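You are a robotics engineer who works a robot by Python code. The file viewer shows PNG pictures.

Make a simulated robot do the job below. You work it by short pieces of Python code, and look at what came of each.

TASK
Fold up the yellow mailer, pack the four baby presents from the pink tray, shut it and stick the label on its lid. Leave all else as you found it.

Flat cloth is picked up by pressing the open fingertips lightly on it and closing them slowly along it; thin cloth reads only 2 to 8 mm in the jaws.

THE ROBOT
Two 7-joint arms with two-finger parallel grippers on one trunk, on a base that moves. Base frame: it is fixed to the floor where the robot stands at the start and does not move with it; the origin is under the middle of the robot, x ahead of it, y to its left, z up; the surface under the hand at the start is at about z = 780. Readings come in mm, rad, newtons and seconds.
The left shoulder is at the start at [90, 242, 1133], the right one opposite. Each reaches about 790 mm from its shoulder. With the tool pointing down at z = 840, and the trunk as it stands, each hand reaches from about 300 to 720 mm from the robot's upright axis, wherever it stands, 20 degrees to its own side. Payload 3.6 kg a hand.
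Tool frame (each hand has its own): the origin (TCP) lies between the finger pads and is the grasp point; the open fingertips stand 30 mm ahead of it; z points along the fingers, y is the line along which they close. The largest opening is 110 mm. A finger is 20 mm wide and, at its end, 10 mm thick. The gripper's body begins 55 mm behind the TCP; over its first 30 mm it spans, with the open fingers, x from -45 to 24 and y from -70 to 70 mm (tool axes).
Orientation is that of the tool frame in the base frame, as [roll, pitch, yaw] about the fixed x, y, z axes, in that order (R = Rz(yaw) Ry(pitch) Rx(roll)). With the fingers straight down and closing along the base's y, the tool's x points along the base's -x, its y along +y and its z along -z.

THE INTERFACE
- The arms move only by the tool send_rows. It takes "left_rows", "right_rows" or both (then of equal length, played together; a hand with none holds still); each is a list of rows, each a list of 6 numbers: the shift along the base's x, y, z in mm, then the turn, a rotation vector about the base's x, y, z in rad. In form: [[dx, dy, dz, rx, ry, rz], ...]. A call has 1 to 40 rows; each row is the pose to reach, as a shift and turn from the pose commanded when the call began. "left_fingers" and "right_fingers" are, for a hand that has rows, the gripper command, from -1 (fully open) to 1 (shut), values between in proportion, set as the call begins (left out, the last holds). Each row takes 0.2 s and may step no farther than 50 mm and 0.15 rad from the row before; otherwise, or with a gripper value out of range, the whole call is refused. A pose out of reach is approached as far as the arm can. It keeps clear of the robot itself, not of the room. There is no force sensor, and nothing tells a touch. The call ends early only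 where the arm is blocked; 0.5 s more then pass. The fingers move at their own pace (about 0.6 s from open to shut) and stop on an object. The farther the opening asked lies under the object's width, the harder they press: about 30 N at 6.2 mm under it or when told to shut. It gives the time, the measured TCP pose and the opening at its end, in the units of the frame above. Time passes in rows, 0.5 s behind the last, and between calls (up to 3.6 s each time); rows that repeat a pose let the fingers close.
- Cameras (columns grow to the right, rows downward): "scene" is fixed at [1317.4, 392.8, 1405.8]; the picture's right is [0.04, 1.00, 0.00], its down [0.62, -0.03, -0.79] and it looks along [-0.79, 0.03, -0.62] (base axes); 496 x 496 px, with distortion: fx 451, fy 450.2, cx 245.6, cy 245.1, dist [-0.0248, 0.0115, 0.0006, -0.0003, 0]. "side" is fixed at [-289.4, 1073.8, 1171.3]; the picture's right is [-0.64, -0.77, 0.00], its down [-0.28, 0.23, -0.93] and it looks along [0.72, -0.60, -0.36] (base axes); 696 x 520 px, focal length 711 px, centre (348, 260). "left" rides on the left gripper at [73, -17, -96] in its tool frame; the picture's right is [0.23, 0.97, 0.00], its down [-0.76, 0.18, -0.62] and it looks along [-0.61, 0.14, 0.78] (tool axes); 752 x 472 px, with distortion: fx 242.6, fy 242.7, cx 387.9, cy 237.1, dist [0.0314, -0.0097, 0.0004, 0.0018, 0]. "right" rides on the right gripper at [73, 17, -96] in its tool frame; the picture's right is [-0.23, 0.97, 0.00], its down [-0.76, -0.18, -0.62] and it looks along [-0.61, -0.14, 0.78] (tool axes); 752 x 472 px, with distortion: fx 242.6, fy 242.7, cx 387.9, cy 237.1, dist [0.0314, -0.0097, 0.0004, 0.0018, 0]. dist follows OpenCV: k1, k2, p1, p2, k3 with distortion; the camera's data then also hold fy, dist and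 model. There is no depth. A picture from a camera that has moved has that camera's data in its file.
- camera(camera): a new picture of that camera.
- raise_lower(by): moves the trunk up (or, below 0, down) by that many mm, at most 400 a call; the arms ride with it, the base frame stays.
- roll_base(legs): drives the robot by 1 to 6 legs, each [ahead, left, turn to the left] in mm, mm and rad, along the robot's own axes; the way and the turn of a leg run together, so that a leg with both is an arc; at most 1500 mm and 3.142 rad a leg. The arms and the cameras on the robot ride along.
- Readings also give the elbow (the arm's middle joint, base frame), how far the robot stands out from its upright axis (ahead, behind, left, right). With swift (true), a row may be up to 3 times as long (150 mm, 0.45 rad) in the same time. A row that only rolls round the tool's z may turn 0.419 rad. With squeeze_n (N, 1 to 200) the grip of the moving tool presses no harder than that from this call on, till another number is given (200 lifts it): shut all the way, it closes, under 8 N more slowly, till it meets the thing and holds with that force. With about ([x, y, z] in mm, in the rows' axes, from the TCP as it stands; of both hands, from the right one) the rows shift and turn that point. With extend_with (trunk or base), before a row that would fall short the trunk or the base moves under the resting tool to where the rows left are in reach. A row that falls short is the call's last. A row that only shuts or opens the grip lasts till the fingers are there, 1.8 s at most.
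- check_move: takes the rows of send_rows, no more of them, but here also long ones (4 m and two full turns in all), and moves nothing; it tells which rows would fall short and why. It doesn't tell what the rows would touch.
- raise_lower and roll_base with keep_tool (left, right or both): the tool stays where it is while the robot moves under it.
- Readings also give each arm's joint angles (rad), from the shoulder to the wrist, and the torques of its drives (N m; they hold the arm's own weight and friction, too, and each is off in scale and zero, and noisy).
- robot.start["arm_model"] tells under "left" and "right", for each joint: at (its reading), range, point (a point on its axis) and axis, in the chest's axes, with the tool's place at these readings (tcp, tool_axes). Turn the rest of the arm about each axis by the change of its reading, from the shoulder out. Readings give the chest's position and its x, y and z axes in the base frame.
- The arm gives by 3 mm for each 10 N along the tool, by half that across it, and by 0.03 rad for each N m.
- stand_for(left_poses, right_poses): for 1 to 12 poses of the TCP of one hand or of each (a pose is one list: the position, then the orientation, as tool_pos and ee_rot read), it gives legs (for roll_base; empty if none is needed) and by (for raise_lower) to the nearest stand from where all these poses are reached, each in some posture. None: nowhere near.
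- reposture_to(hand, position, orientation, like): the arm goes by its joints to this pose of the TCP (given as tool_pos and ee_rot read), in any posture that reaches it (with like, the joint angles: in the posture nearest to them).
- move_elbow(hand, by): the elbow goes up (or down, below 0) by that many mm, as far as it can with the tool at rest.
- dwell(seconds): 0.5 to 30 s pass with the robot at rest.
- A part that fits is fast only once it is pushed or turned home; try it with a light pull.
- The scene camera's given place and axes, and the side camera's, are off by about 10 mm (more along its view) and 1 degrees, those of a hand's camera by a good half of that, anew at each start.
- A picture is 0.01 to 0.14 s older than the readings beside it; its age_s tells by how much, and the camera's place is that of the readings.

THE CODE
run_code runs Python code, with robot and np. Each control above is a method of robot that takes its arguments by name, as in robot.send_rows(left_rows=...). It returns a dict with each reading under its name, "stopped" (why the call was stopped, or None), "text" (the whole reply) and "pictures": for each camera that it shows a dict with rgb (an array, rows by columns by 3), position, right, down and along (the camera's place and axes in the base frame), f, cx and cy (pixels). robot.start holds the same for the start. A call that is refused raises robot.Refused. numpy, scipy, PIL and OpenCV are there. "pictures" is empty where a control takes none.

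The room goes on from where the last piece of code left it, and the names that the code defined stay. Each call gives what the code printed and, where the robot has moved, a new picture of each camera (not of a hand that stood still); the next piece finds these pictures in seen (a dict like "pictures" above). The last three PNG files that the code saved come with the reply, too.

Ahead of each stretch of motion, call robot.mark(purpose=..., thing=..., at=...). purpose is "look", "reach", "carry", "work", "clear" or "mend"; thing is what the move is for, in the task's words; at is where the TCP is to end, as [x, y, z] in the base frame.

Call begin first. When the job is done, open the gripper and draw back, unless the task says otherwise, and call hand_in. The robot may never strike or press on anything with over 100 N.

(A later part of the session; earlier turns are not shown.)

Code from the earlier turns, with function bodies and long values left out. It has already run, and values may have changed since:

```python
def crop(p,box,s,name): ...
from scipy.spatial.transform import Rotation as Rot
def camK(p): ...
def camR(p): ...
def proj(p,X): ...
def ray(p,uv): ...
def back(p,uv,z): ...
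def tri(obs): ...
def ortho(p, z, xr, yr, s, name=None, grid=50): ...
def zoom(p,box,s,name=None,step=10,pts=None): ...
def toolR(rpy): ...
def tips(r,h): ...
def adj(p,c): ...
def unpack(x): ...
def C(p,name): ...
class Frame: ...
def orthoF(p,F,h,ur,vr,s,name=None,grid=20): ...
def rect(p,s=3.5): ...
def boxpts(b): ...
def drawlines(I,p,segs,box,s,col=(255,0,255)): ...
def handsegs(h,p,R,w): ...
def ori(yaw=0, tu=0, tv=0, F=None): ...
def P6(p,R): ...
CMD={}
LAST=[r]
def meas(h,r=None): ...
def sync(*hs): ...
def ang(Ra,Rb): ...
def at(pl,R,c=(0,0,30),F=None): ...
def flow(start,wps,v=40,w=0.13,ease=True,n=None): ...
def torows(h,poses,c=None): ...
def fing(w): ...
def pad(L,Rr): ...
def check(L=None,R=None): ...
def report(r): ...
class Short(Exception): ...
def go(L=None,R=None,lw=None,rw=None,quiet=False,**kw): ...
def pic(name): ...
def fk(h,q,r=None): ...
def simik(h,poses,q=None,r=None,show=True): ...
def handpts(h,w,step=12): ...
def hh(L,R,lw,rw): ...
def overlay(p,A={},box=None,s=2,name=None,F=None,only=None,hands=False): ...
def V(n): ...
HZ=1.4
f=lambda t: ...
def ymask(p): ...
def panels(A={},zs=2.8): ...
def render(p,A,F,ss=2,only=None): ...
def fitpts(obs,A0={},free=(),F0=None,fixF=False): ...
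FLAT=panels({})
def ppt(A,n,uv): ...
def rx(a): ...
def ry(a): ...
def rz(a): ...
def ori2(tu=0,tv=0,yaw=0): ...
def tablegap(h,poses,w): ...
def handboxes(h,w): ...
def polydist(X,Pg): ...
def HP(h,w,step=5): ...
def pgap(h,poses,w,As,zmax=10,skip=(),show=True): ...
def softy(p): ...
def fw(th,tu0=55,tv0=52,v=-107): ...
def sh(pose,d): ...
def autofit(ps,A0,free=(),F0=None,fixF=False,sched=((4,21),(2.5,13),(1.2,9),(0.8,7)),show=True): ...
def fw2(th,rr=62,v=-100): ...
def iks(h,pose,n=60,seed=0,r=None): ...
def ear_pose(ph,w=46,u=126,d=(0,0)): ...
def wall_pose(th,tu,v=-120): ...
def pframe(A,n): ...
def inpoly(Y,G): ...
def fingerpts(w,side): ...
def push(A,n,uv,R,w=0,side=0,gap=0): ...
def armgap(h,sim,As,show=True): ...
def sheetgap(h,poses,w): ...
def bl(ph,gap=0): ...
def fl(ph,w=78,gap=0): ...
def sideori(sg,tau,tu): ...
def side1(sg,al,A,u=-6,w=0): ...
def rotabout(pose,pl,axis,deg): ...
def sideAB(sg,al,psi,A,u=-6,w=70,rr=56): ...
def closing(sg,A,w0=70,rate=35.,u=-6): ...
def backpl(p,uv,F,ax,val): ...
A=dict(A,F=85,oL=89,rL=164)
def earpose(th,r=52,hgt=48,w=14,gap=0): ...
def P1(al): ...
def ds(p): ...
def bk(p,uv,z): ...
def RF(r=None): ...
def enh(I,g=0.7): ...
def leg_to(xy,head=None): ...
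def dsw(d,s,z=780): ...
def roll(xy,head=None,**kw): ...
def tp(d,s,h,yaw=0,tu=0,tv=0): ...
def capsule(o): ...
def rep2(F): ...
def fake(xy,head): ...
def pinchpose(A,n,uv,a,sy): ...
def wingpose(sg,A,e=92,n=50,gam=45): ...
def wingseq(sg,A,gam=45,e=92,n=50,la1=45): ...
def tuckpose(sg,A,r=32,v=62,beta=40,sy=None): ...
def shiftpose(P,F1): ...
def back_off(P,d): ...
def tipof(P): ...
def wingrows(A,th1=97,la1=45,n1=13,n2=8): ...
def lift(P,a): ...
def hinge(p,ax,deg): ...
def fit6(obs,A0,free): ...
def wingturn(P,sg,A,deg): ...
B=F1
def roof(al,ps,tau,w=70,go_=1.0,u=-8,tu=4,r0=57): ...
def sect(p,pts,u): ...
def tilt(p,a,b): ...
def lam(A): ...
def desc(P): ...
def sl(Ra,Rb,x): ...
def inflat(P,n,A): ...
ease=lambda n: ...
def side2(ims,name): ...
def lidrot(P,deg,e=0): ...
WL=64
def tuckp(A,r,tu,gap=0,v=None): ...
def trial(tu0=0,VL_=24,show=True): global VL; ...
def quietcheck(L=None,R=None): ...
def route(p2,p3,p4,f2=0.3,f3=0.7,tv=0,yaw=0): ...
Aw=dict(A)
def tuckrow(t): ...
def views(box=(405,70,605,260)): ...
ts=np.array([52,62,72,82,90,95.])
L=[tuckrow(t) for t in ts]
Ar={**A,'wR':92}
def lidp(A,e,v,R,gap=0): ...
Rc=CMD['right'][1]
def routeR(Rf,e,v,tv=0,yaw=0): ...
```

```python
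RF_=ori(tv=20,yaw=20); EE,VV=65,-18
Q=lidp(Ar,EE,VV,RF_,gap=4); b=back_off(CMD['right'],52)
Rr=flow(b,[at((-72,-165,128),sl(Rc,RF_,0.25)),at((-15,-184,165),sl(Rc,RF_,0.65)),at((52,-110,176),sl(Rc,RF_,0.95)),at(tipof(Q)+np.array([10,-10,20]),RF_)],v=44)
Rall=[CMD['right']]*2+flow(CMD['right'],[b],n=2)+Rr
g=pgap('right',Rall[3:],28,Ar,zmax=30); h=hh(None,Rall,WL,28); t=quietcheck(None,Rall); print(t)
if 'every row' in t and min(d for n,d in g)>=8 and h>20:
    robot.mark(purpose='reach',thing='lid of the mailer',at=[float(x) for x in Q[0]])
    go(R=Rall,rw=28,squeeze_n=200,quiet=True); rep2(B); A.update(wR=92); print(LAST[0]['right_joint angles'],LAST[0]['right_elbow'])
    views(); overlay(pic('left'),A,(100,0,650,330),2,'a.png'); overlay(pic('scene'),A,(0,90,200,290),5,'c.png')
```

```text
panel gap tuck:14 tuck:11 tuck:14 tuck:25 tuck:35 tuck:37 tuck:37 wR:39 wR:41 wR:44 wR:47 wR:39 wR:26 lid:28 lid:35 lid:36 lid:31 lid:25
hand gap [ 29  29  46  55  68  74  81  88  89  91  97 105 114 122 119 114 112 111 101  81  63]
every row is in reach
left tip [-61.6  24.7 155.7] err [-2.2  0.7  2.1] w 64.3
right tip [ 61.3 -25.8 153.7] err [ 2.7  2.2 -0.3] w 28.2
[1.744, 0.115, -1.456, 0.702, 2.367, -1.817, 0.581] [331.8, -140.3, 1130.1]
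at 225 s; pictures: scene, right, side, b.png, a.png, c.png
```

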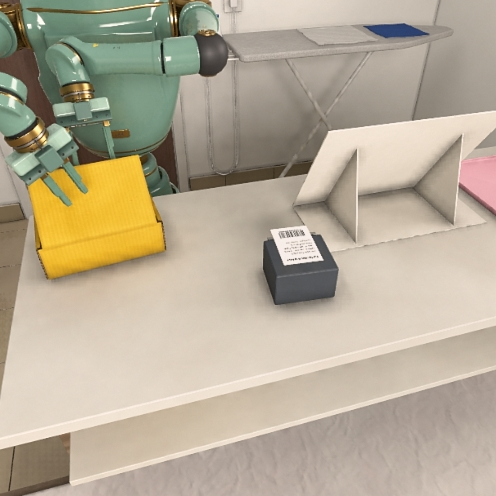

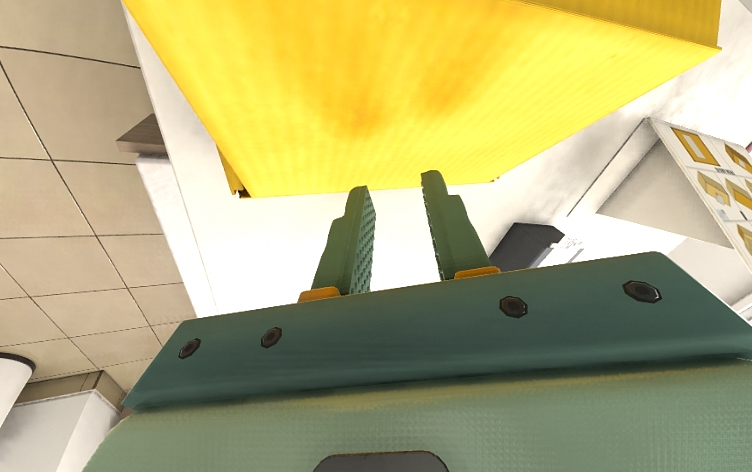

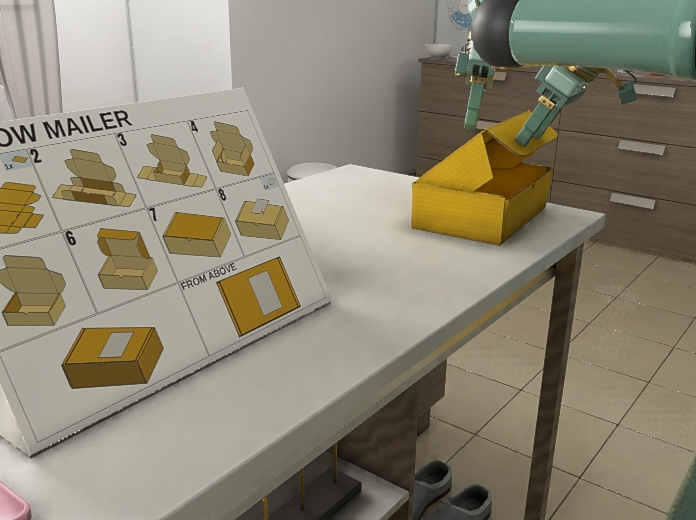

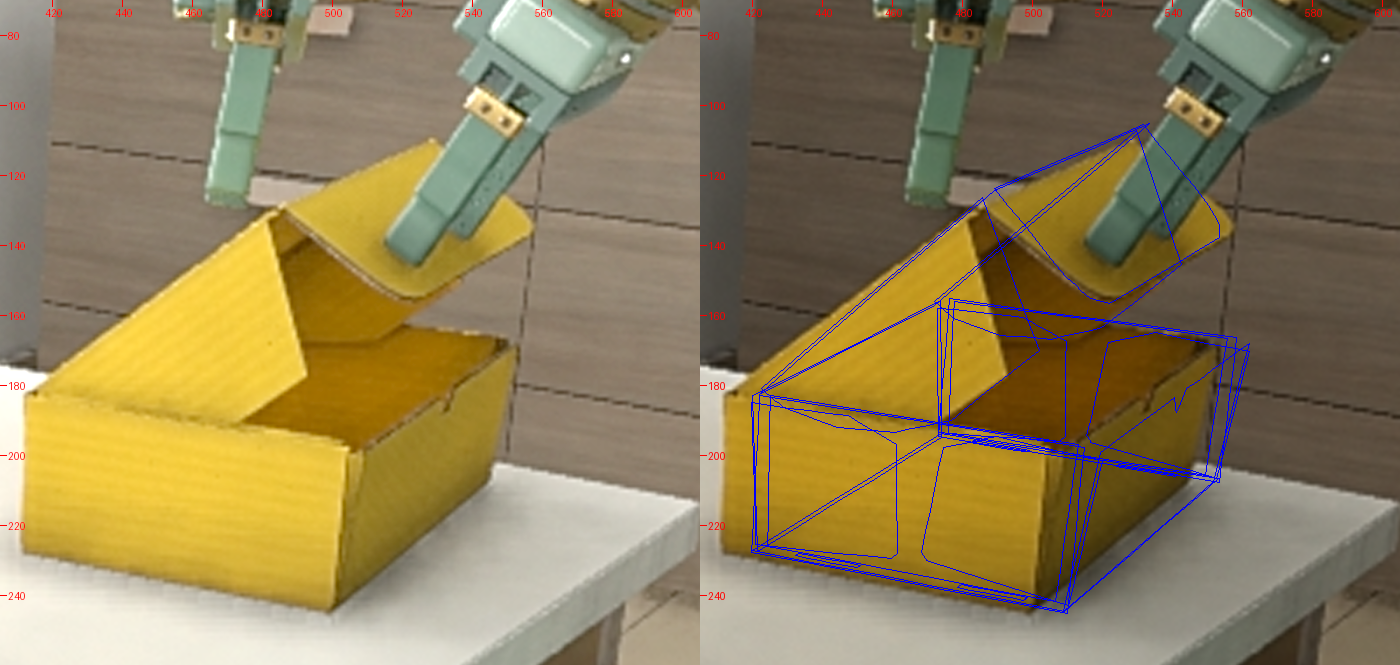

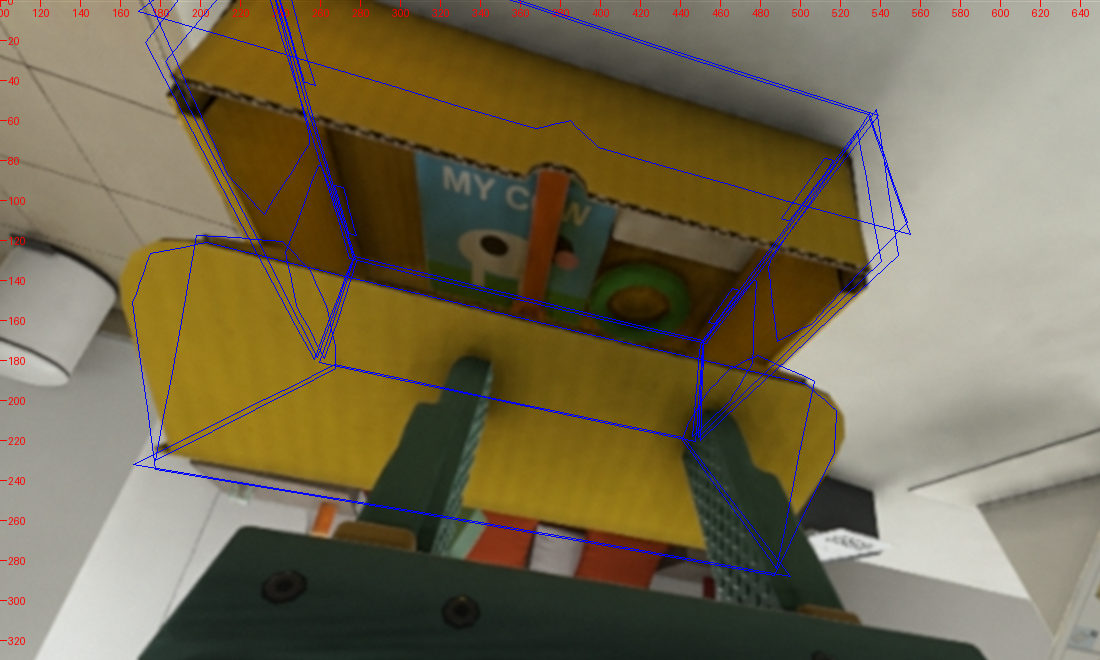

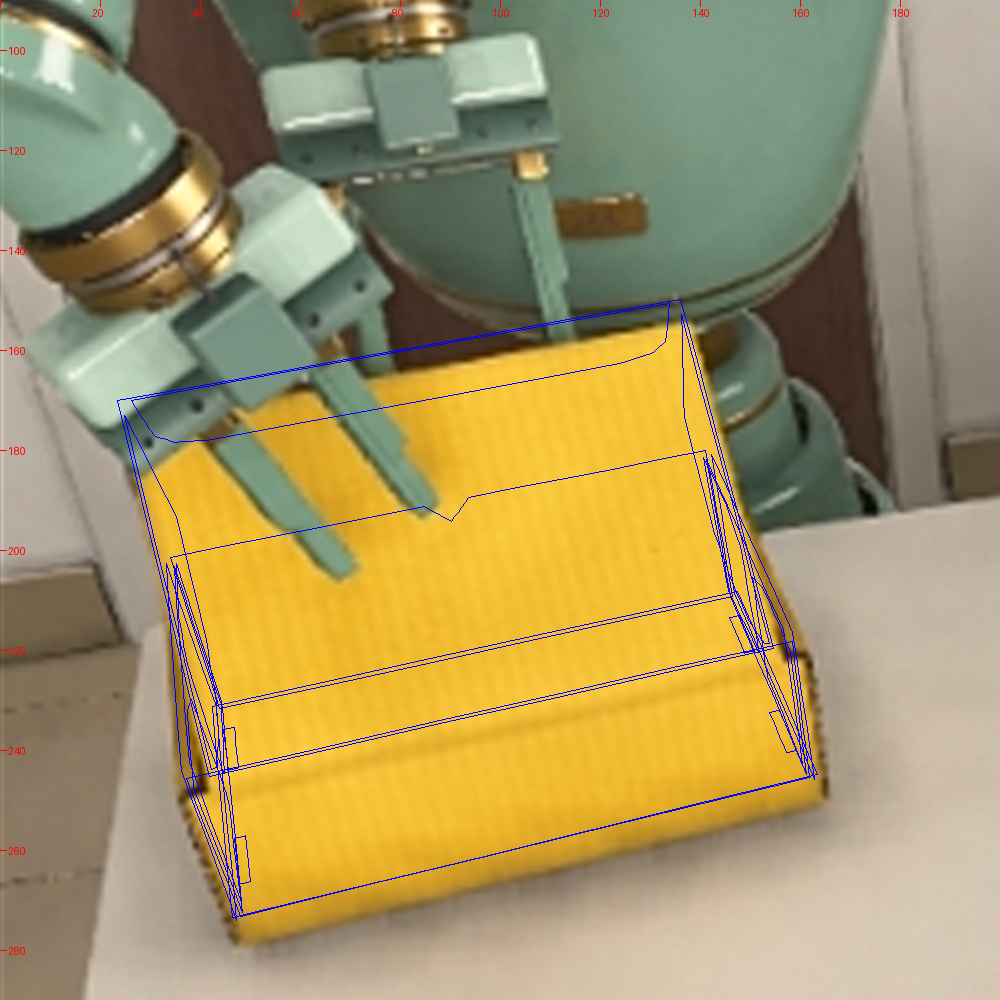

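```python
ps=pic('scene'); pd=pic('side'); pl=pic('left'); pr=pic('right')
```

```text
at 225 s; pictures: none, as the robot has not moved
```

```python
obs=[(ps,'base',(79,-123),(47.8,277.5)),(ps,'base',(79,123),(165,249)),(pd,'base',(79,123),(412.5,226.5)),(pd,'base',(-79,123),(500,243)),
(pd,'lid',(312,112),(484,130)),(pd,'lid',(312,-112),(529,110)),(ps,'lid',(312,112),(137.3,153.6)),
(pl,'F',(-157,120),(535,136)),(pl,'F',(-157,-120),(188,38)),(pl,'F',(-79,120),(524,79)),(pr,'lid',(312,112),(719,48)),(pr,'lid',(157,-112),(250,197)),
(pd,'tuck',(377,101),(520,155)),(pd,'tuck',(377,-101),(556,137)),(pl,'tuck',(377,-101),(166,127)),(pl,'tuck',(377,101),(518,201))]
F1,A2=fitpts(obs,A,free=('lid','tuck','F','B'))
F1,A2=autofit([ps,pd],A2,free=('lid','tuck','F','B'),F0=F1,sched=((1.2,9),(0.8,7)))
box=(405,70,605,260); side2([overlay(pd,A2,box,3.5,F=F1),overlay(ps,A2,(10,130,190,290),4,F=F1)],'b.png'); overlay(pl,A2,(100,0,650,330),2,'a.png',F=F1); overlay(pr,A2,None,1.5,'c.png',F=F1)
```

```text
frame [493.3 106.7 780. ] 19.47 {'lid': np.float64(52.2), 'tuck': np.float64(73.5), 'F': np.float64(83.7), 'B': np.float64(87.0)} res [-1.1  1.   0.1  0.2 -0.8 -0.9 -0.2 -0.3  1.6 -0.7  1.  -0.4 -0.3  0.9  0.6 -0.4 -2.3  1.6 -3.7 -3.4 -0.9 -1.5 -1.6  0.4 -1.5 -0.5 -0.9 -3.7  3.8
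 -1.8  2.9  4.2]
frame [493.5 108.5 780. ] 18.05 {'lid': 48.8, 'tuck': 75.4, 'F': 83.0, 'B': 89.5}
at 225 s; pictures: b.png, a.png, c.png
```

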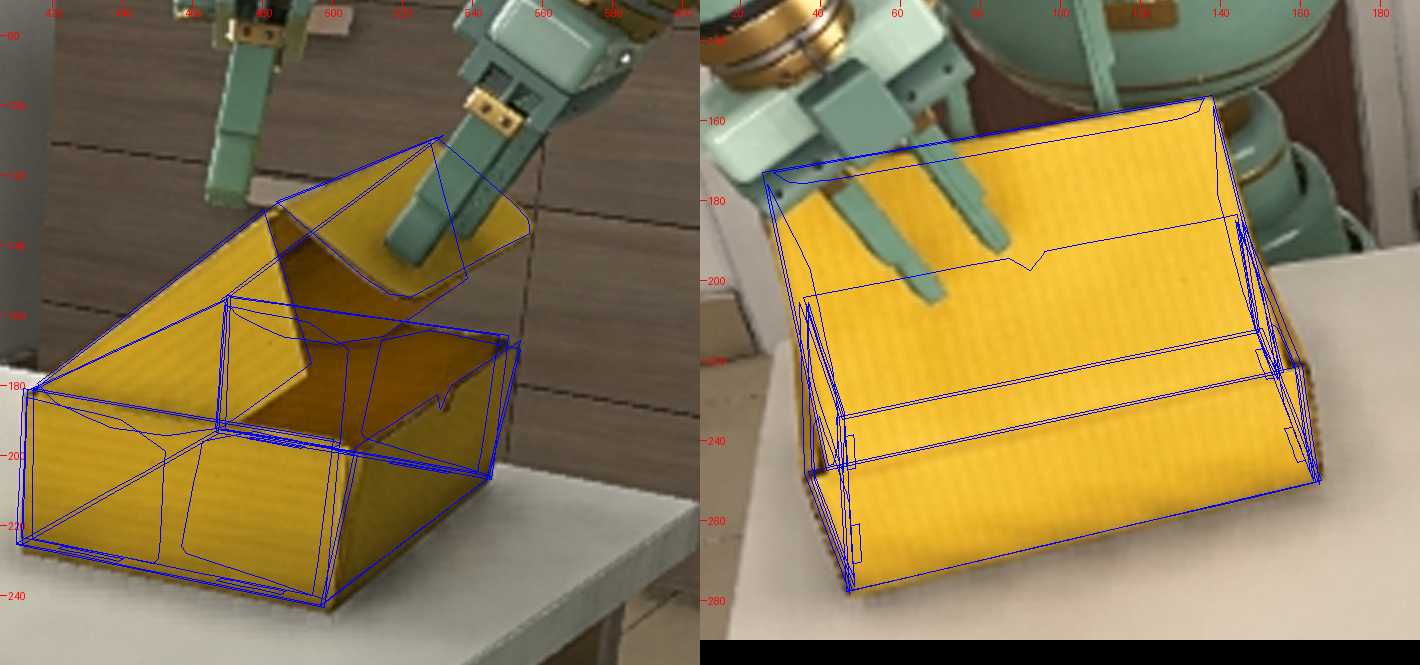

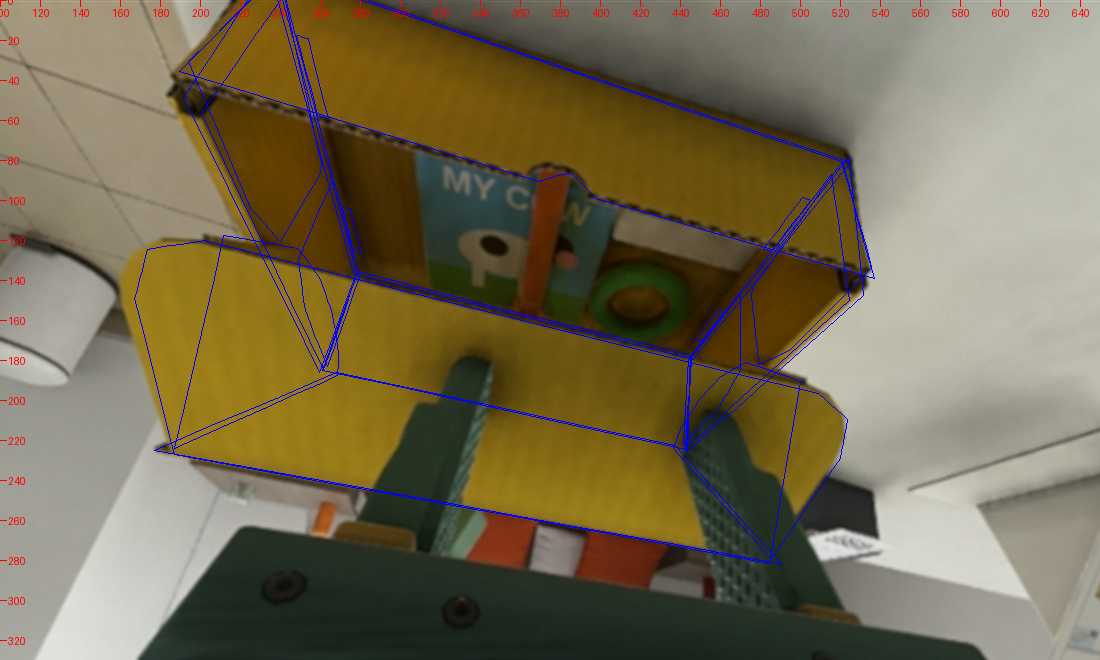

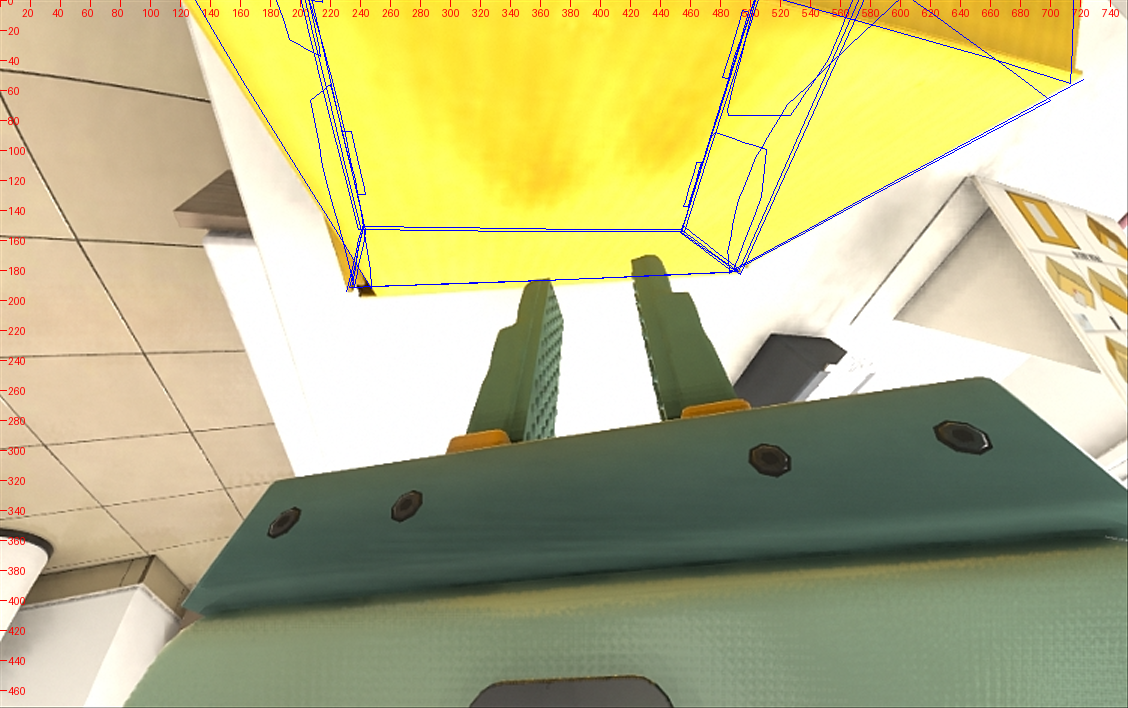

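```python
B=Frame(493.0,106.7,np.radians(19.3),780); A.update(B=86,lid=52.8,tuck=74,F=83.5)
print(desc(CMD['left']),inflat(meas('left'),'tuck',A)); VL=tipof(CMD['left'])[1]; print(desc(tuckp(A,52,29.5)))
def tipuh(A): return ppt(A,'tuck',(383,0))[[0,2]].round(1)
EE,VV=56,-16
Q=lidp(A,EE,VV,RF_,gap=1); Ra=flow(CMD['right'],[Q],n=3)
xs=ease(7); As=[{**A,'lid':52.8+11.2*x,'tuck':74+28*x} for x in xs]
L=[tuckp(a,52-6*x,29.5+9.5*x,gap=-2) for a,x in zip(As,xs)]; R=[lidp(a,EE,VV,RF_,gap=-1) for a in As]
print([tipuh(a) for a in As]); print(np.array([tipof(p) for p in L]).round(1))
Lall=[CMD['left']]*3+L; Rall=Ra+R
h=hh(Lall,Rall,WL,0); t=quietcheck(Lall,Rall); print(t); pgap('left',L,WL,As,zmax=30,skip=('tuck',))
if 'every row' in t and h>20:
    robot.mark(purpose='work',thing='lid and tuck flap of the mailer',at=[float(x) for x in R[-1][0]])
    go(Lall,Rall,rw=0,quiet=True); rep2(B); A.update(As[-1])
    views(); overlay(pic('left'),A,(100,0,650,330),2,'a.png'); overlay(pic('scene'),A,(0,110,200,290),5,'c.png')
```

```text
(array([-75.2,  24.2, 153.5]), array([ 0.49,  0.  , -0.87]), array([-0.87, -0.  , -0.49])) (np.float64(363.8), np.float64(24.9), np.float64(-2.9), np.float64(89.5), array([-0., 90.]))
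(array([-76.9,  24.2, 154.8]), array([ 0.49,  0.  , -0.87]), array([-0.87, -0.  , -0.49]))
[array([-90.2, 135.1]), array([-88.5, 127. ]), array([-85.7, 117.4]), array([-81.7, 107.5]), array([-77.4,  99.2]), array([-73.6,  93.2]), array([-70.4,  88.8])]
[[-75.6  24.2 148.4]
 [-75.   24.2 142.6]
 [-74.   24.2 135.7]
 [-72.6  24.2 128.5]
 [-71.   24.2 122.4]
 [-69.6  24.2 117.8]
 [-68.4  24.2 114.4]]
hand gap [59 56 56 56 56 57 58 59 61 62]
every row is in reach
panel gap lid:40 lid:39 lid:37 lid:35 lid:33 lid:31 lid:30
left tip [-71.2  25.1 116.6] err [-2.7  0.9  2.3] w 64.4
right tip [ 40.3 -16.3 114.1] err [ 0.8 -0.2  1.3] w 0.1
at 227 s; pictures: scene, right, left, side, b.png, a.png, c.png
```

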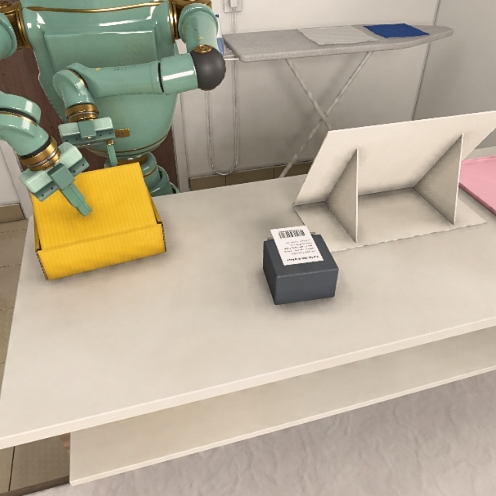

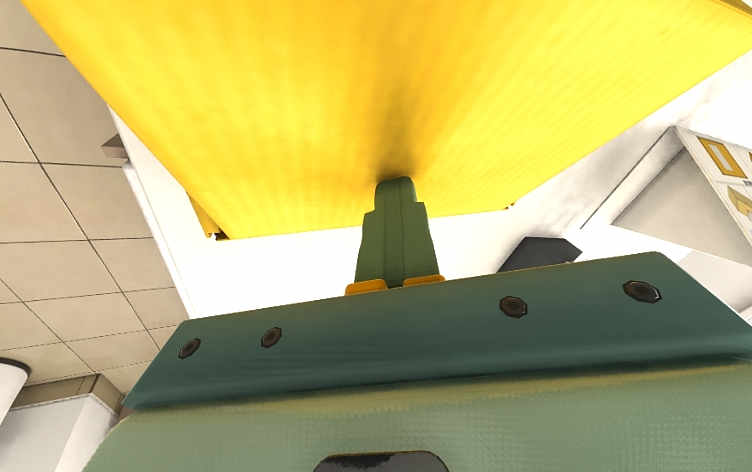

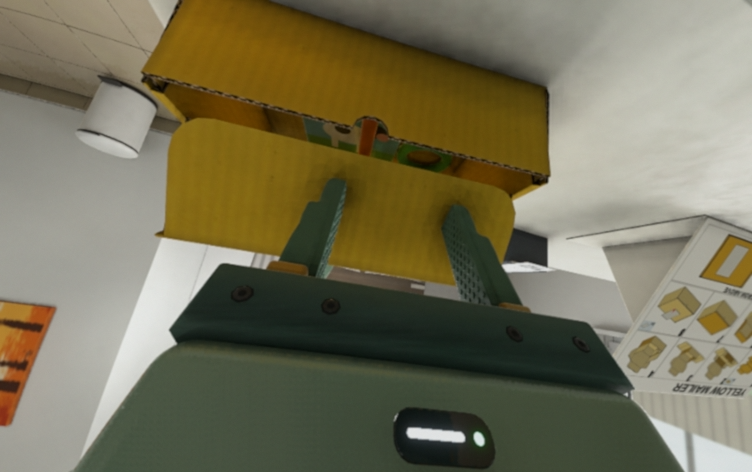

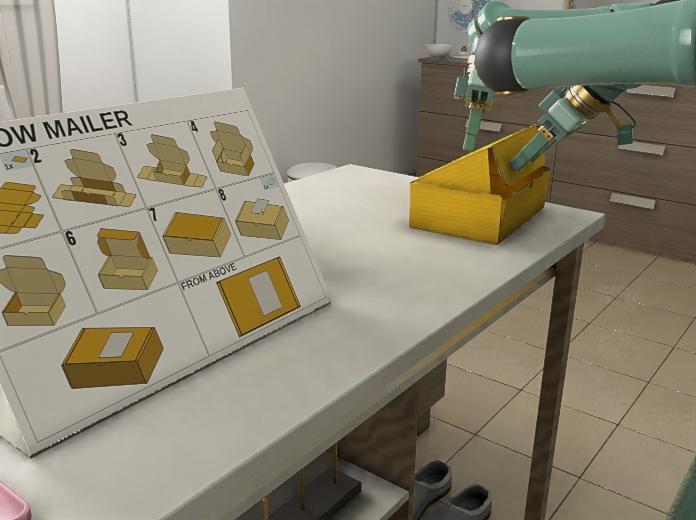

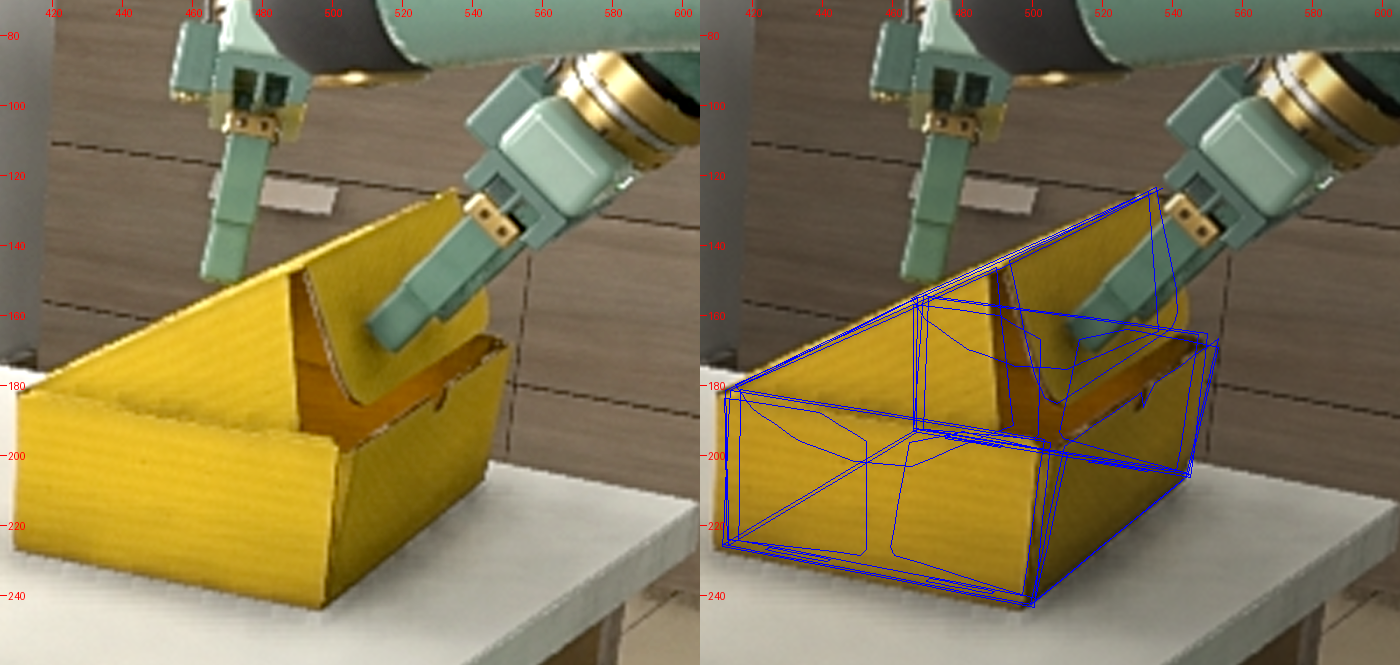

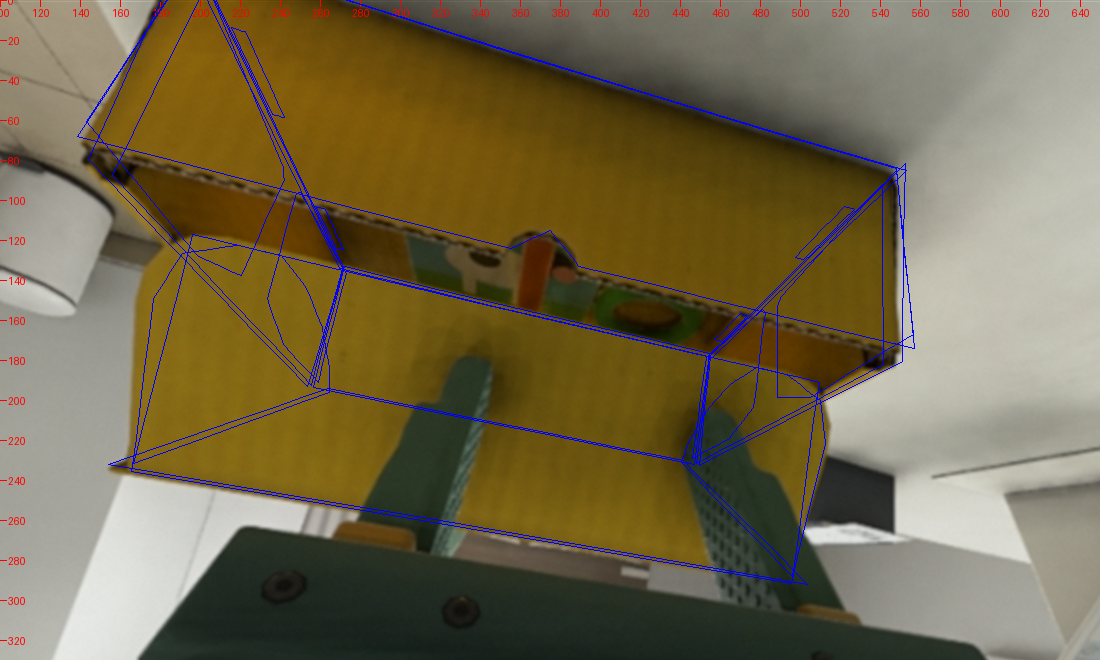

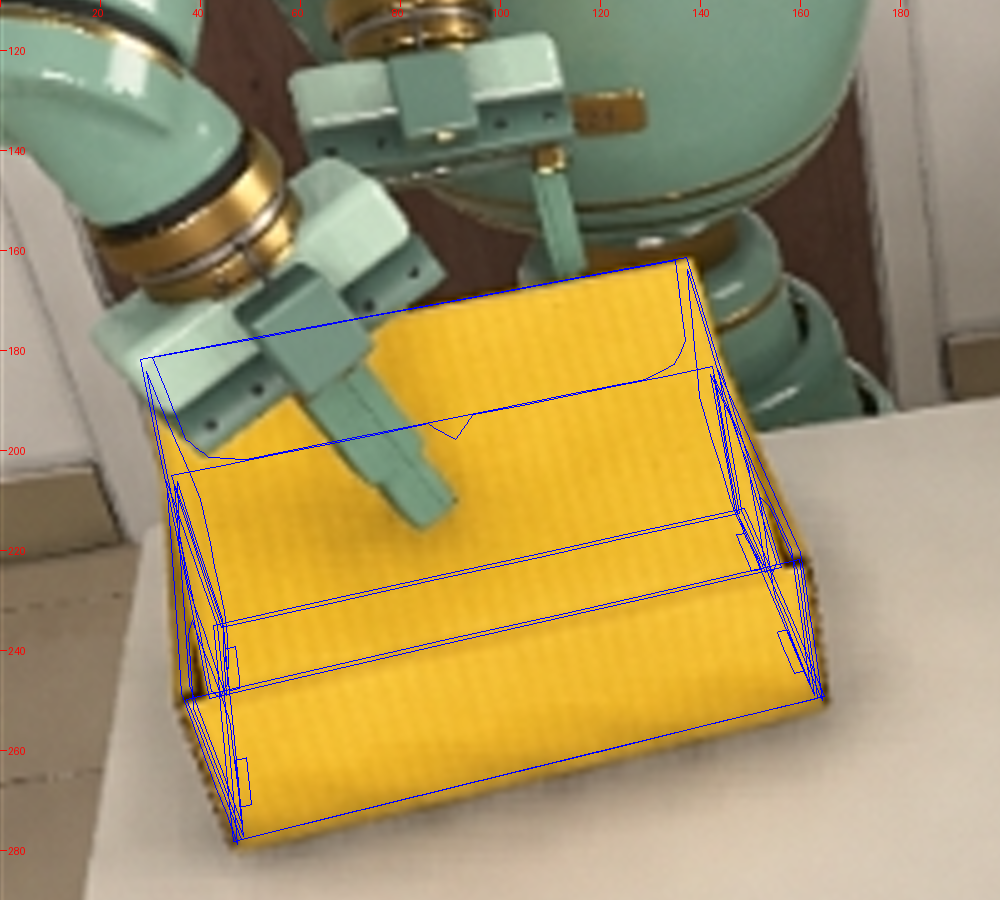

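```python
ps=pic('scene'); pd=pic('side'); pl=pic('left')
obs=[(ps,'base',(79,-123),(47.6,278.6)),(ps,'base',(79,123),(165.3,250.3)),(pd,'base',(79,123),(410.3,226)),(pd,'base',(-79,123),(497.8,242.5)),
(pd,'lid',(312,112),(490,146)),(pd,'lid',(312,-112),(535,124)),(ps,'lid',(312,112),(138,161.6)),
(pl,'F',(-157,120),(549,177)),(pl,'F',(-157,-120),(143,74)),(pl,'F',(-79,120),(547,87)),(pl,'lid',(312,-112),(157,234)),(pd,'F',(-157,120),(503,199)),(pd,'F',(-157,-120),(550.5,169)),
(pd,'tuck',(383,87),(511,184.5)),(pd,'tuck',(363,107),(501.5,174)),(pd,'tuck',(363,-107),(544.5,153)),(pl,'tuck',(363,-107),(168,150)),(pl,'tuck',(383,-87),(202,118)),(pl,'tuck',(383,87),(496,187)),(pl,'tuck',(363,107),(514,211))]
F1,A2=fitpts(obs,A,free=('lid','tuck','F','B')); print(tipuh(A2),ppt(A2,'F',(-157,50)))
side2([enh(zoom(pd,(470,115,570,215),7,step=10)),overlay(pd,A2,(470,115,570,215),7,F=F1)],'b.png')
```

```text
frame [495.4 105.6 780. ] 19.41 {'lid': np.float64(66.9), 'tuck': np.float64(91.4), 'F': np.float64(85.6), 'B': np.float64(83.7)} res [-1.8  0.6 -0.9 -0.5  1.  -0.8  1.4 -0.3  1.4  0.3  0.   0.3 -1.   1.6 -0.5 -0.2 -1.1  1.8 -3.2 -1.6  0.4 -3.4  3.9 -2.4  0.3 -2.9  1.2 -0.5  1.8
  1.2 -1.1 -2.6 -0.8 -3.2  5.1 -0.4  1.  -0.9  0.5 10.8]
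[-79.6  91.6] [-83.581  50.     79.278]
at 227 s; pictures: b.png
```

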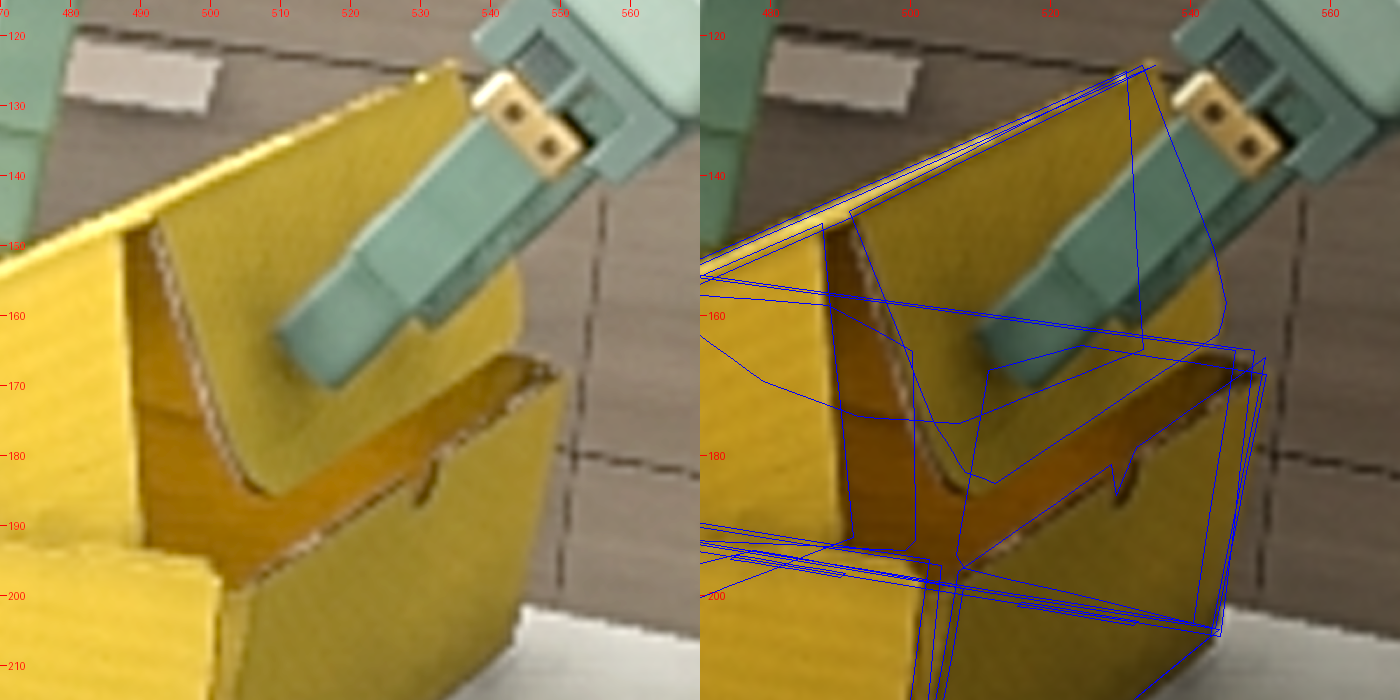

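```python
B=F1; A.update(B=84.5,lid=66.1,F=85)
VL=tipof(CMD['left'])[1]
def fgap(P,n,A,w):
    M,nn=pframe(A,n); X=B.l(fingerpts(w,0)@P[1].T+P[0]); Y=(X-M[2])@M[:2].T; ins=inpoly(Y,FLAT[n][:,:2]); d=((X-M[2])@nn)[ins]; i=d.argmax(); return round(-d[i]-HZ,1),Y[ins][i].round()
for t in(92,96,100): print(t,fgap(meas('left'),'tuck',{**A,'tuck':t},WL))
print(fgap(meas('right'),'lid',A,0), inflat(meas('right'),'lid',A), inflat(CMD['left'],'tuck',{**A,'tuck':96}))
A.update(tuck=96)
xs=ease(5); As=[{**A,'lid':66.1+10.5*x,'tuck':96+5*min(1,2*x)} for x in xs]
L=[tuckp(a,46-11*x,39+7*x,gap=-3.5) for a,x in zip(As,xs)]; R=[lidp(a,EE+2,VV,RF_,gap=-1.5) for a in As]
print([tipuh(a) for a in As]); print(tipof(CMD['left']),np.array([tipof(p) for p in L]).round(1)); print(tipof(CMD['right']),np.array([tipof(p) for p in R]).round(1))
g=pgap('left',L,WL,As,zmax=30,skip=('tuck',)); h=hh(L,R,WL,0); t=quietcheck(L,R); print(t)
```

```text
92 (np.float64(-1.4), array([349.,  65.]))
96 (np.float64(1.2), array([349.,  65.]))
100 (np.float64(3.7), array([348.,  65.]))
(np.float64(-0.6), array([220., -23.])) (np.float64(216.1), np.float64(-14.5), np.float64(-6.9), np.float64(54.1), array([27. , 62.2])) (np.float64(358.0), np.float64(26.2), np.float64(-3.7), np.float64(89.8), array([-0. , 89.9]))
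[array([-73.9,  84.2]), array([-71.4,  77.1]), array([-69.6,  69.3]), array([-69.1,  63.1]), array([-68.5,  58.7])]
[-70.228  26.182 114.375] [[-68.4  26.2 110.6]
 [-67.7  26.2 106.2]
 [-67.7  26.2 101.5]
 [-68.1  26.2  97.8]
 [-68.4  26.2  95.1]]
[ 37.241 -14.243 112.834] [[ 37.9 -16.  111.2]
 [ 36.6 -16.  109.1]
 [ 35.1 -16.  106.5]
 [ 34.  -16.  104.3]
 [ 33.2 -16.  102.6]]
panel gap F:25 F:22 F:18 F:14 F:12
hand gap [64 66 68 71 73]
every row is in reach
at 227 s; pictures: scene, side
```

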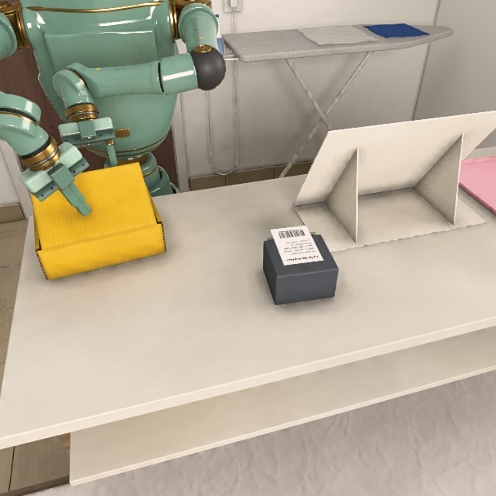

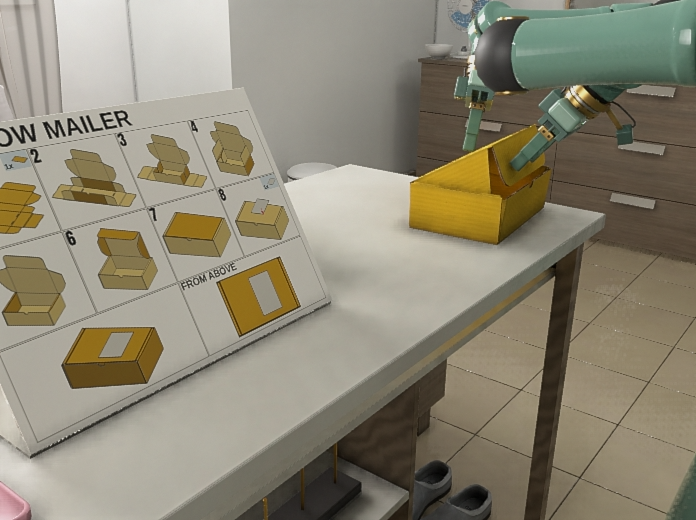

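```python
R=[lidp(a,59.5,-14.3,RF_,gap=-1.8) for a in As]
go(L,R,quiet=True); rep2(B); A.update(As[-1]); A.update(tuck=99)
pd=pic('side'); side2([enh(zoom(pd,(400,110,570,250),4,step=10)),overlay(pd,A,(400,110,570,250),4)],'b.png'); overlay(pic('left'),A,(100,0,650,330),2,'a.png')
```

```text
left tip [-72.   26.7  97.5] err [-3.5  0.7  2.5] w 64.2
right tip [ 33.1 -14.5 108. ] err [ 1.1 -0.4  5.1] w 0.1
at 228 s; pictures: scene, right, left, side, b.png, a.png
```

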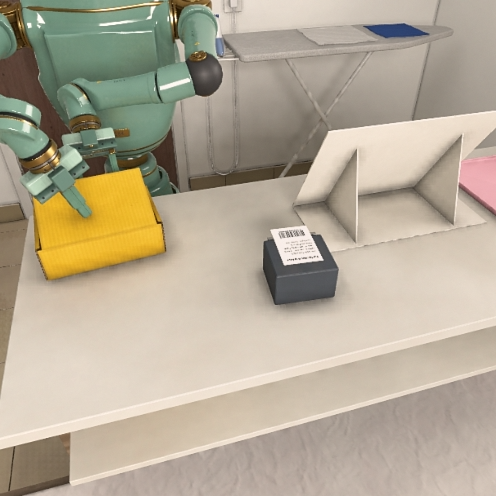

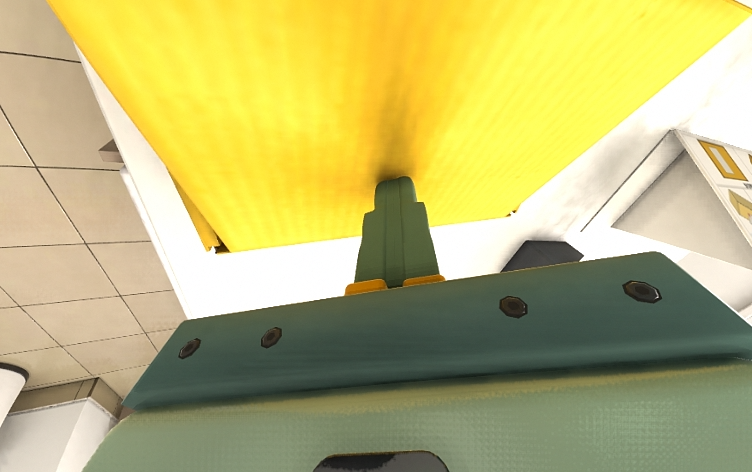

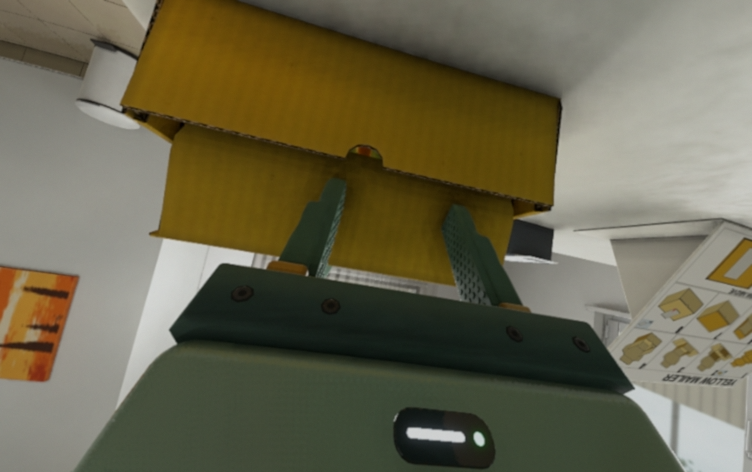

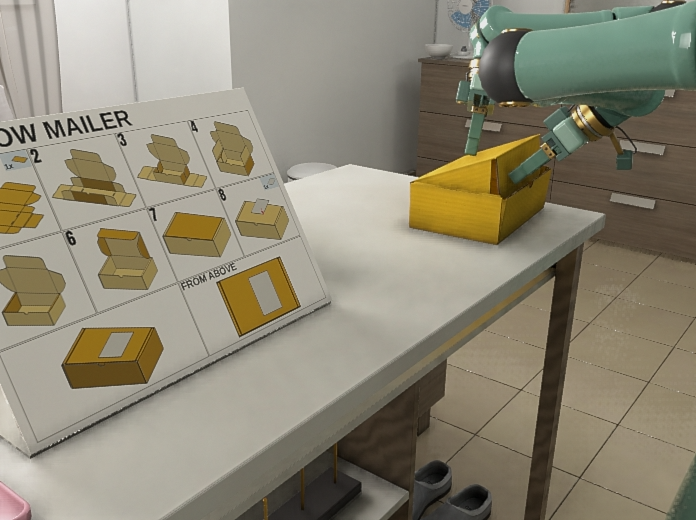

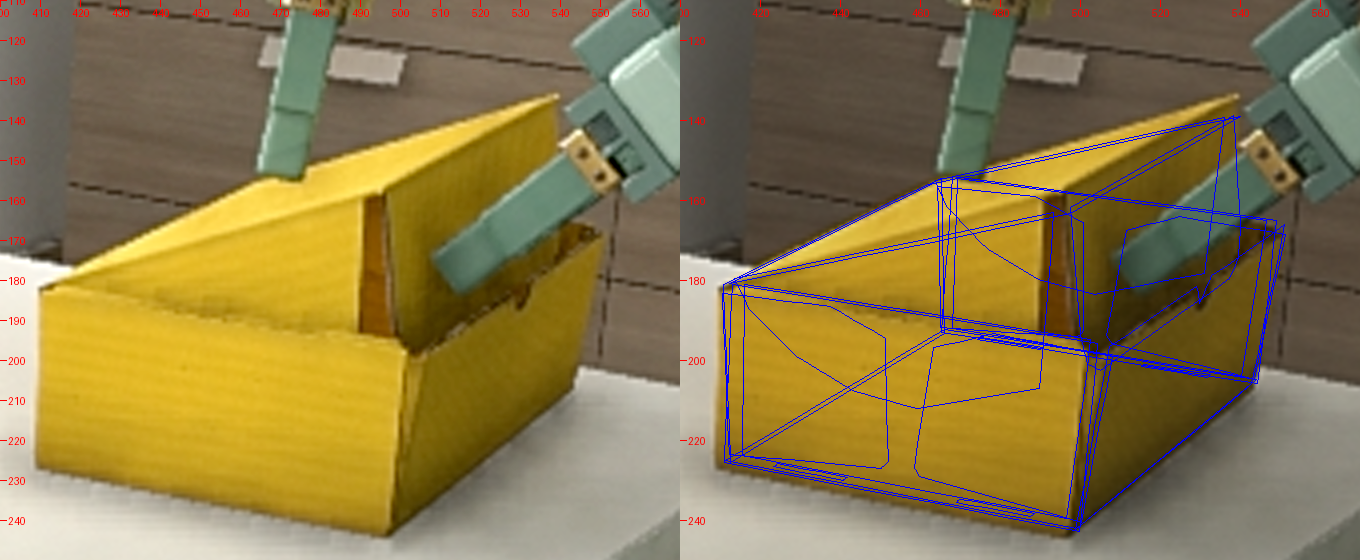

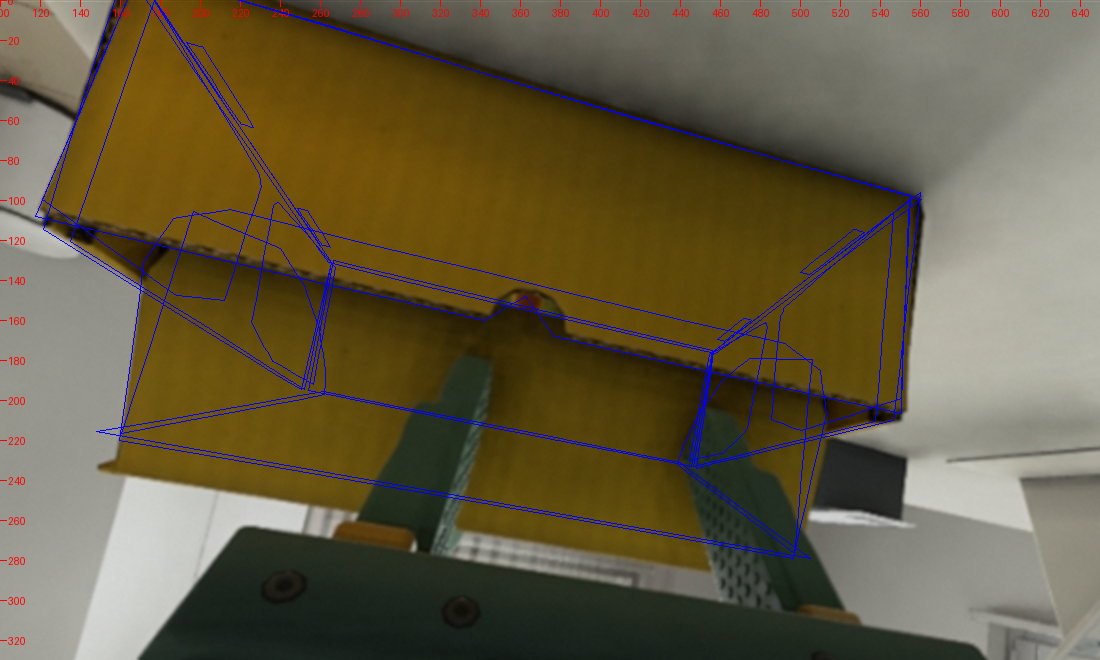

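```python
L0=CMD['left']; lids=[79,81.5,83.5,85,86.5,87.5]
As=[{**A,'lid':l,'tuck':97} for l in lids]
R=[lidp(a,61+1.0*i,-14.3,RF_,gap=-2.2) for i,a in enumerate(As)]
mv=lambda P,d:(P[0]+B.R@np.array(d,float),P[1])
L=[mv(L0,d) for d in[(-1,0,-2),(-2,0,-3),(-5,0,-2),(-11,0,4),(-20,0,14),(-28,0,24)]]
print(np.array([tipof(p) for p in R]).round(1)); g=pgap('left',L,WL,As,zmax=30,skip=('tuck',)); t=quietcheck(L,R); print(t)
if 'every row' in t and min(d for n,d in g)>=5:
    robot.mark(purpose='work',thing='lid of the mailer',at=[float(x) for x in R[-1][0]])
    go(L,R,quiet=True); rep2(B); A.update(As[-1]); A.update(tuck=88,lid=83)
    pd=pic('side'); side2([enh(zoom(pd,(400,110,570,250),4,step=10)),overlay(pd,A,(400,110,570,250),4)],'b.png'); overlay(pic('left'),A,(100,0,650,330),2,'a.png')
```

```text
[[ 29.2 -14.3 100.3]
 [ 27.3 -14.3  97.8]
 [ 25.6 -14.3  95.7]
 [ 24.2 -14.3  94.2]
 [ 22.8 -14.3  92.5]
 [ 21.6 -14.3  91.5]]
panel gap F:10 F:9 F:7 lid:5 lid:18 lid:33
every row is in reach
left tip [-97.   26.7 122.1] err [-0.6  0.4  3. ] w 64.4
right tip [ 23.3 -14.9  93.3] err [ 1.6 -0.6  1.8] w 0.1
at 230 s; pictures: scene, right, left, side, b.png, a.png
```

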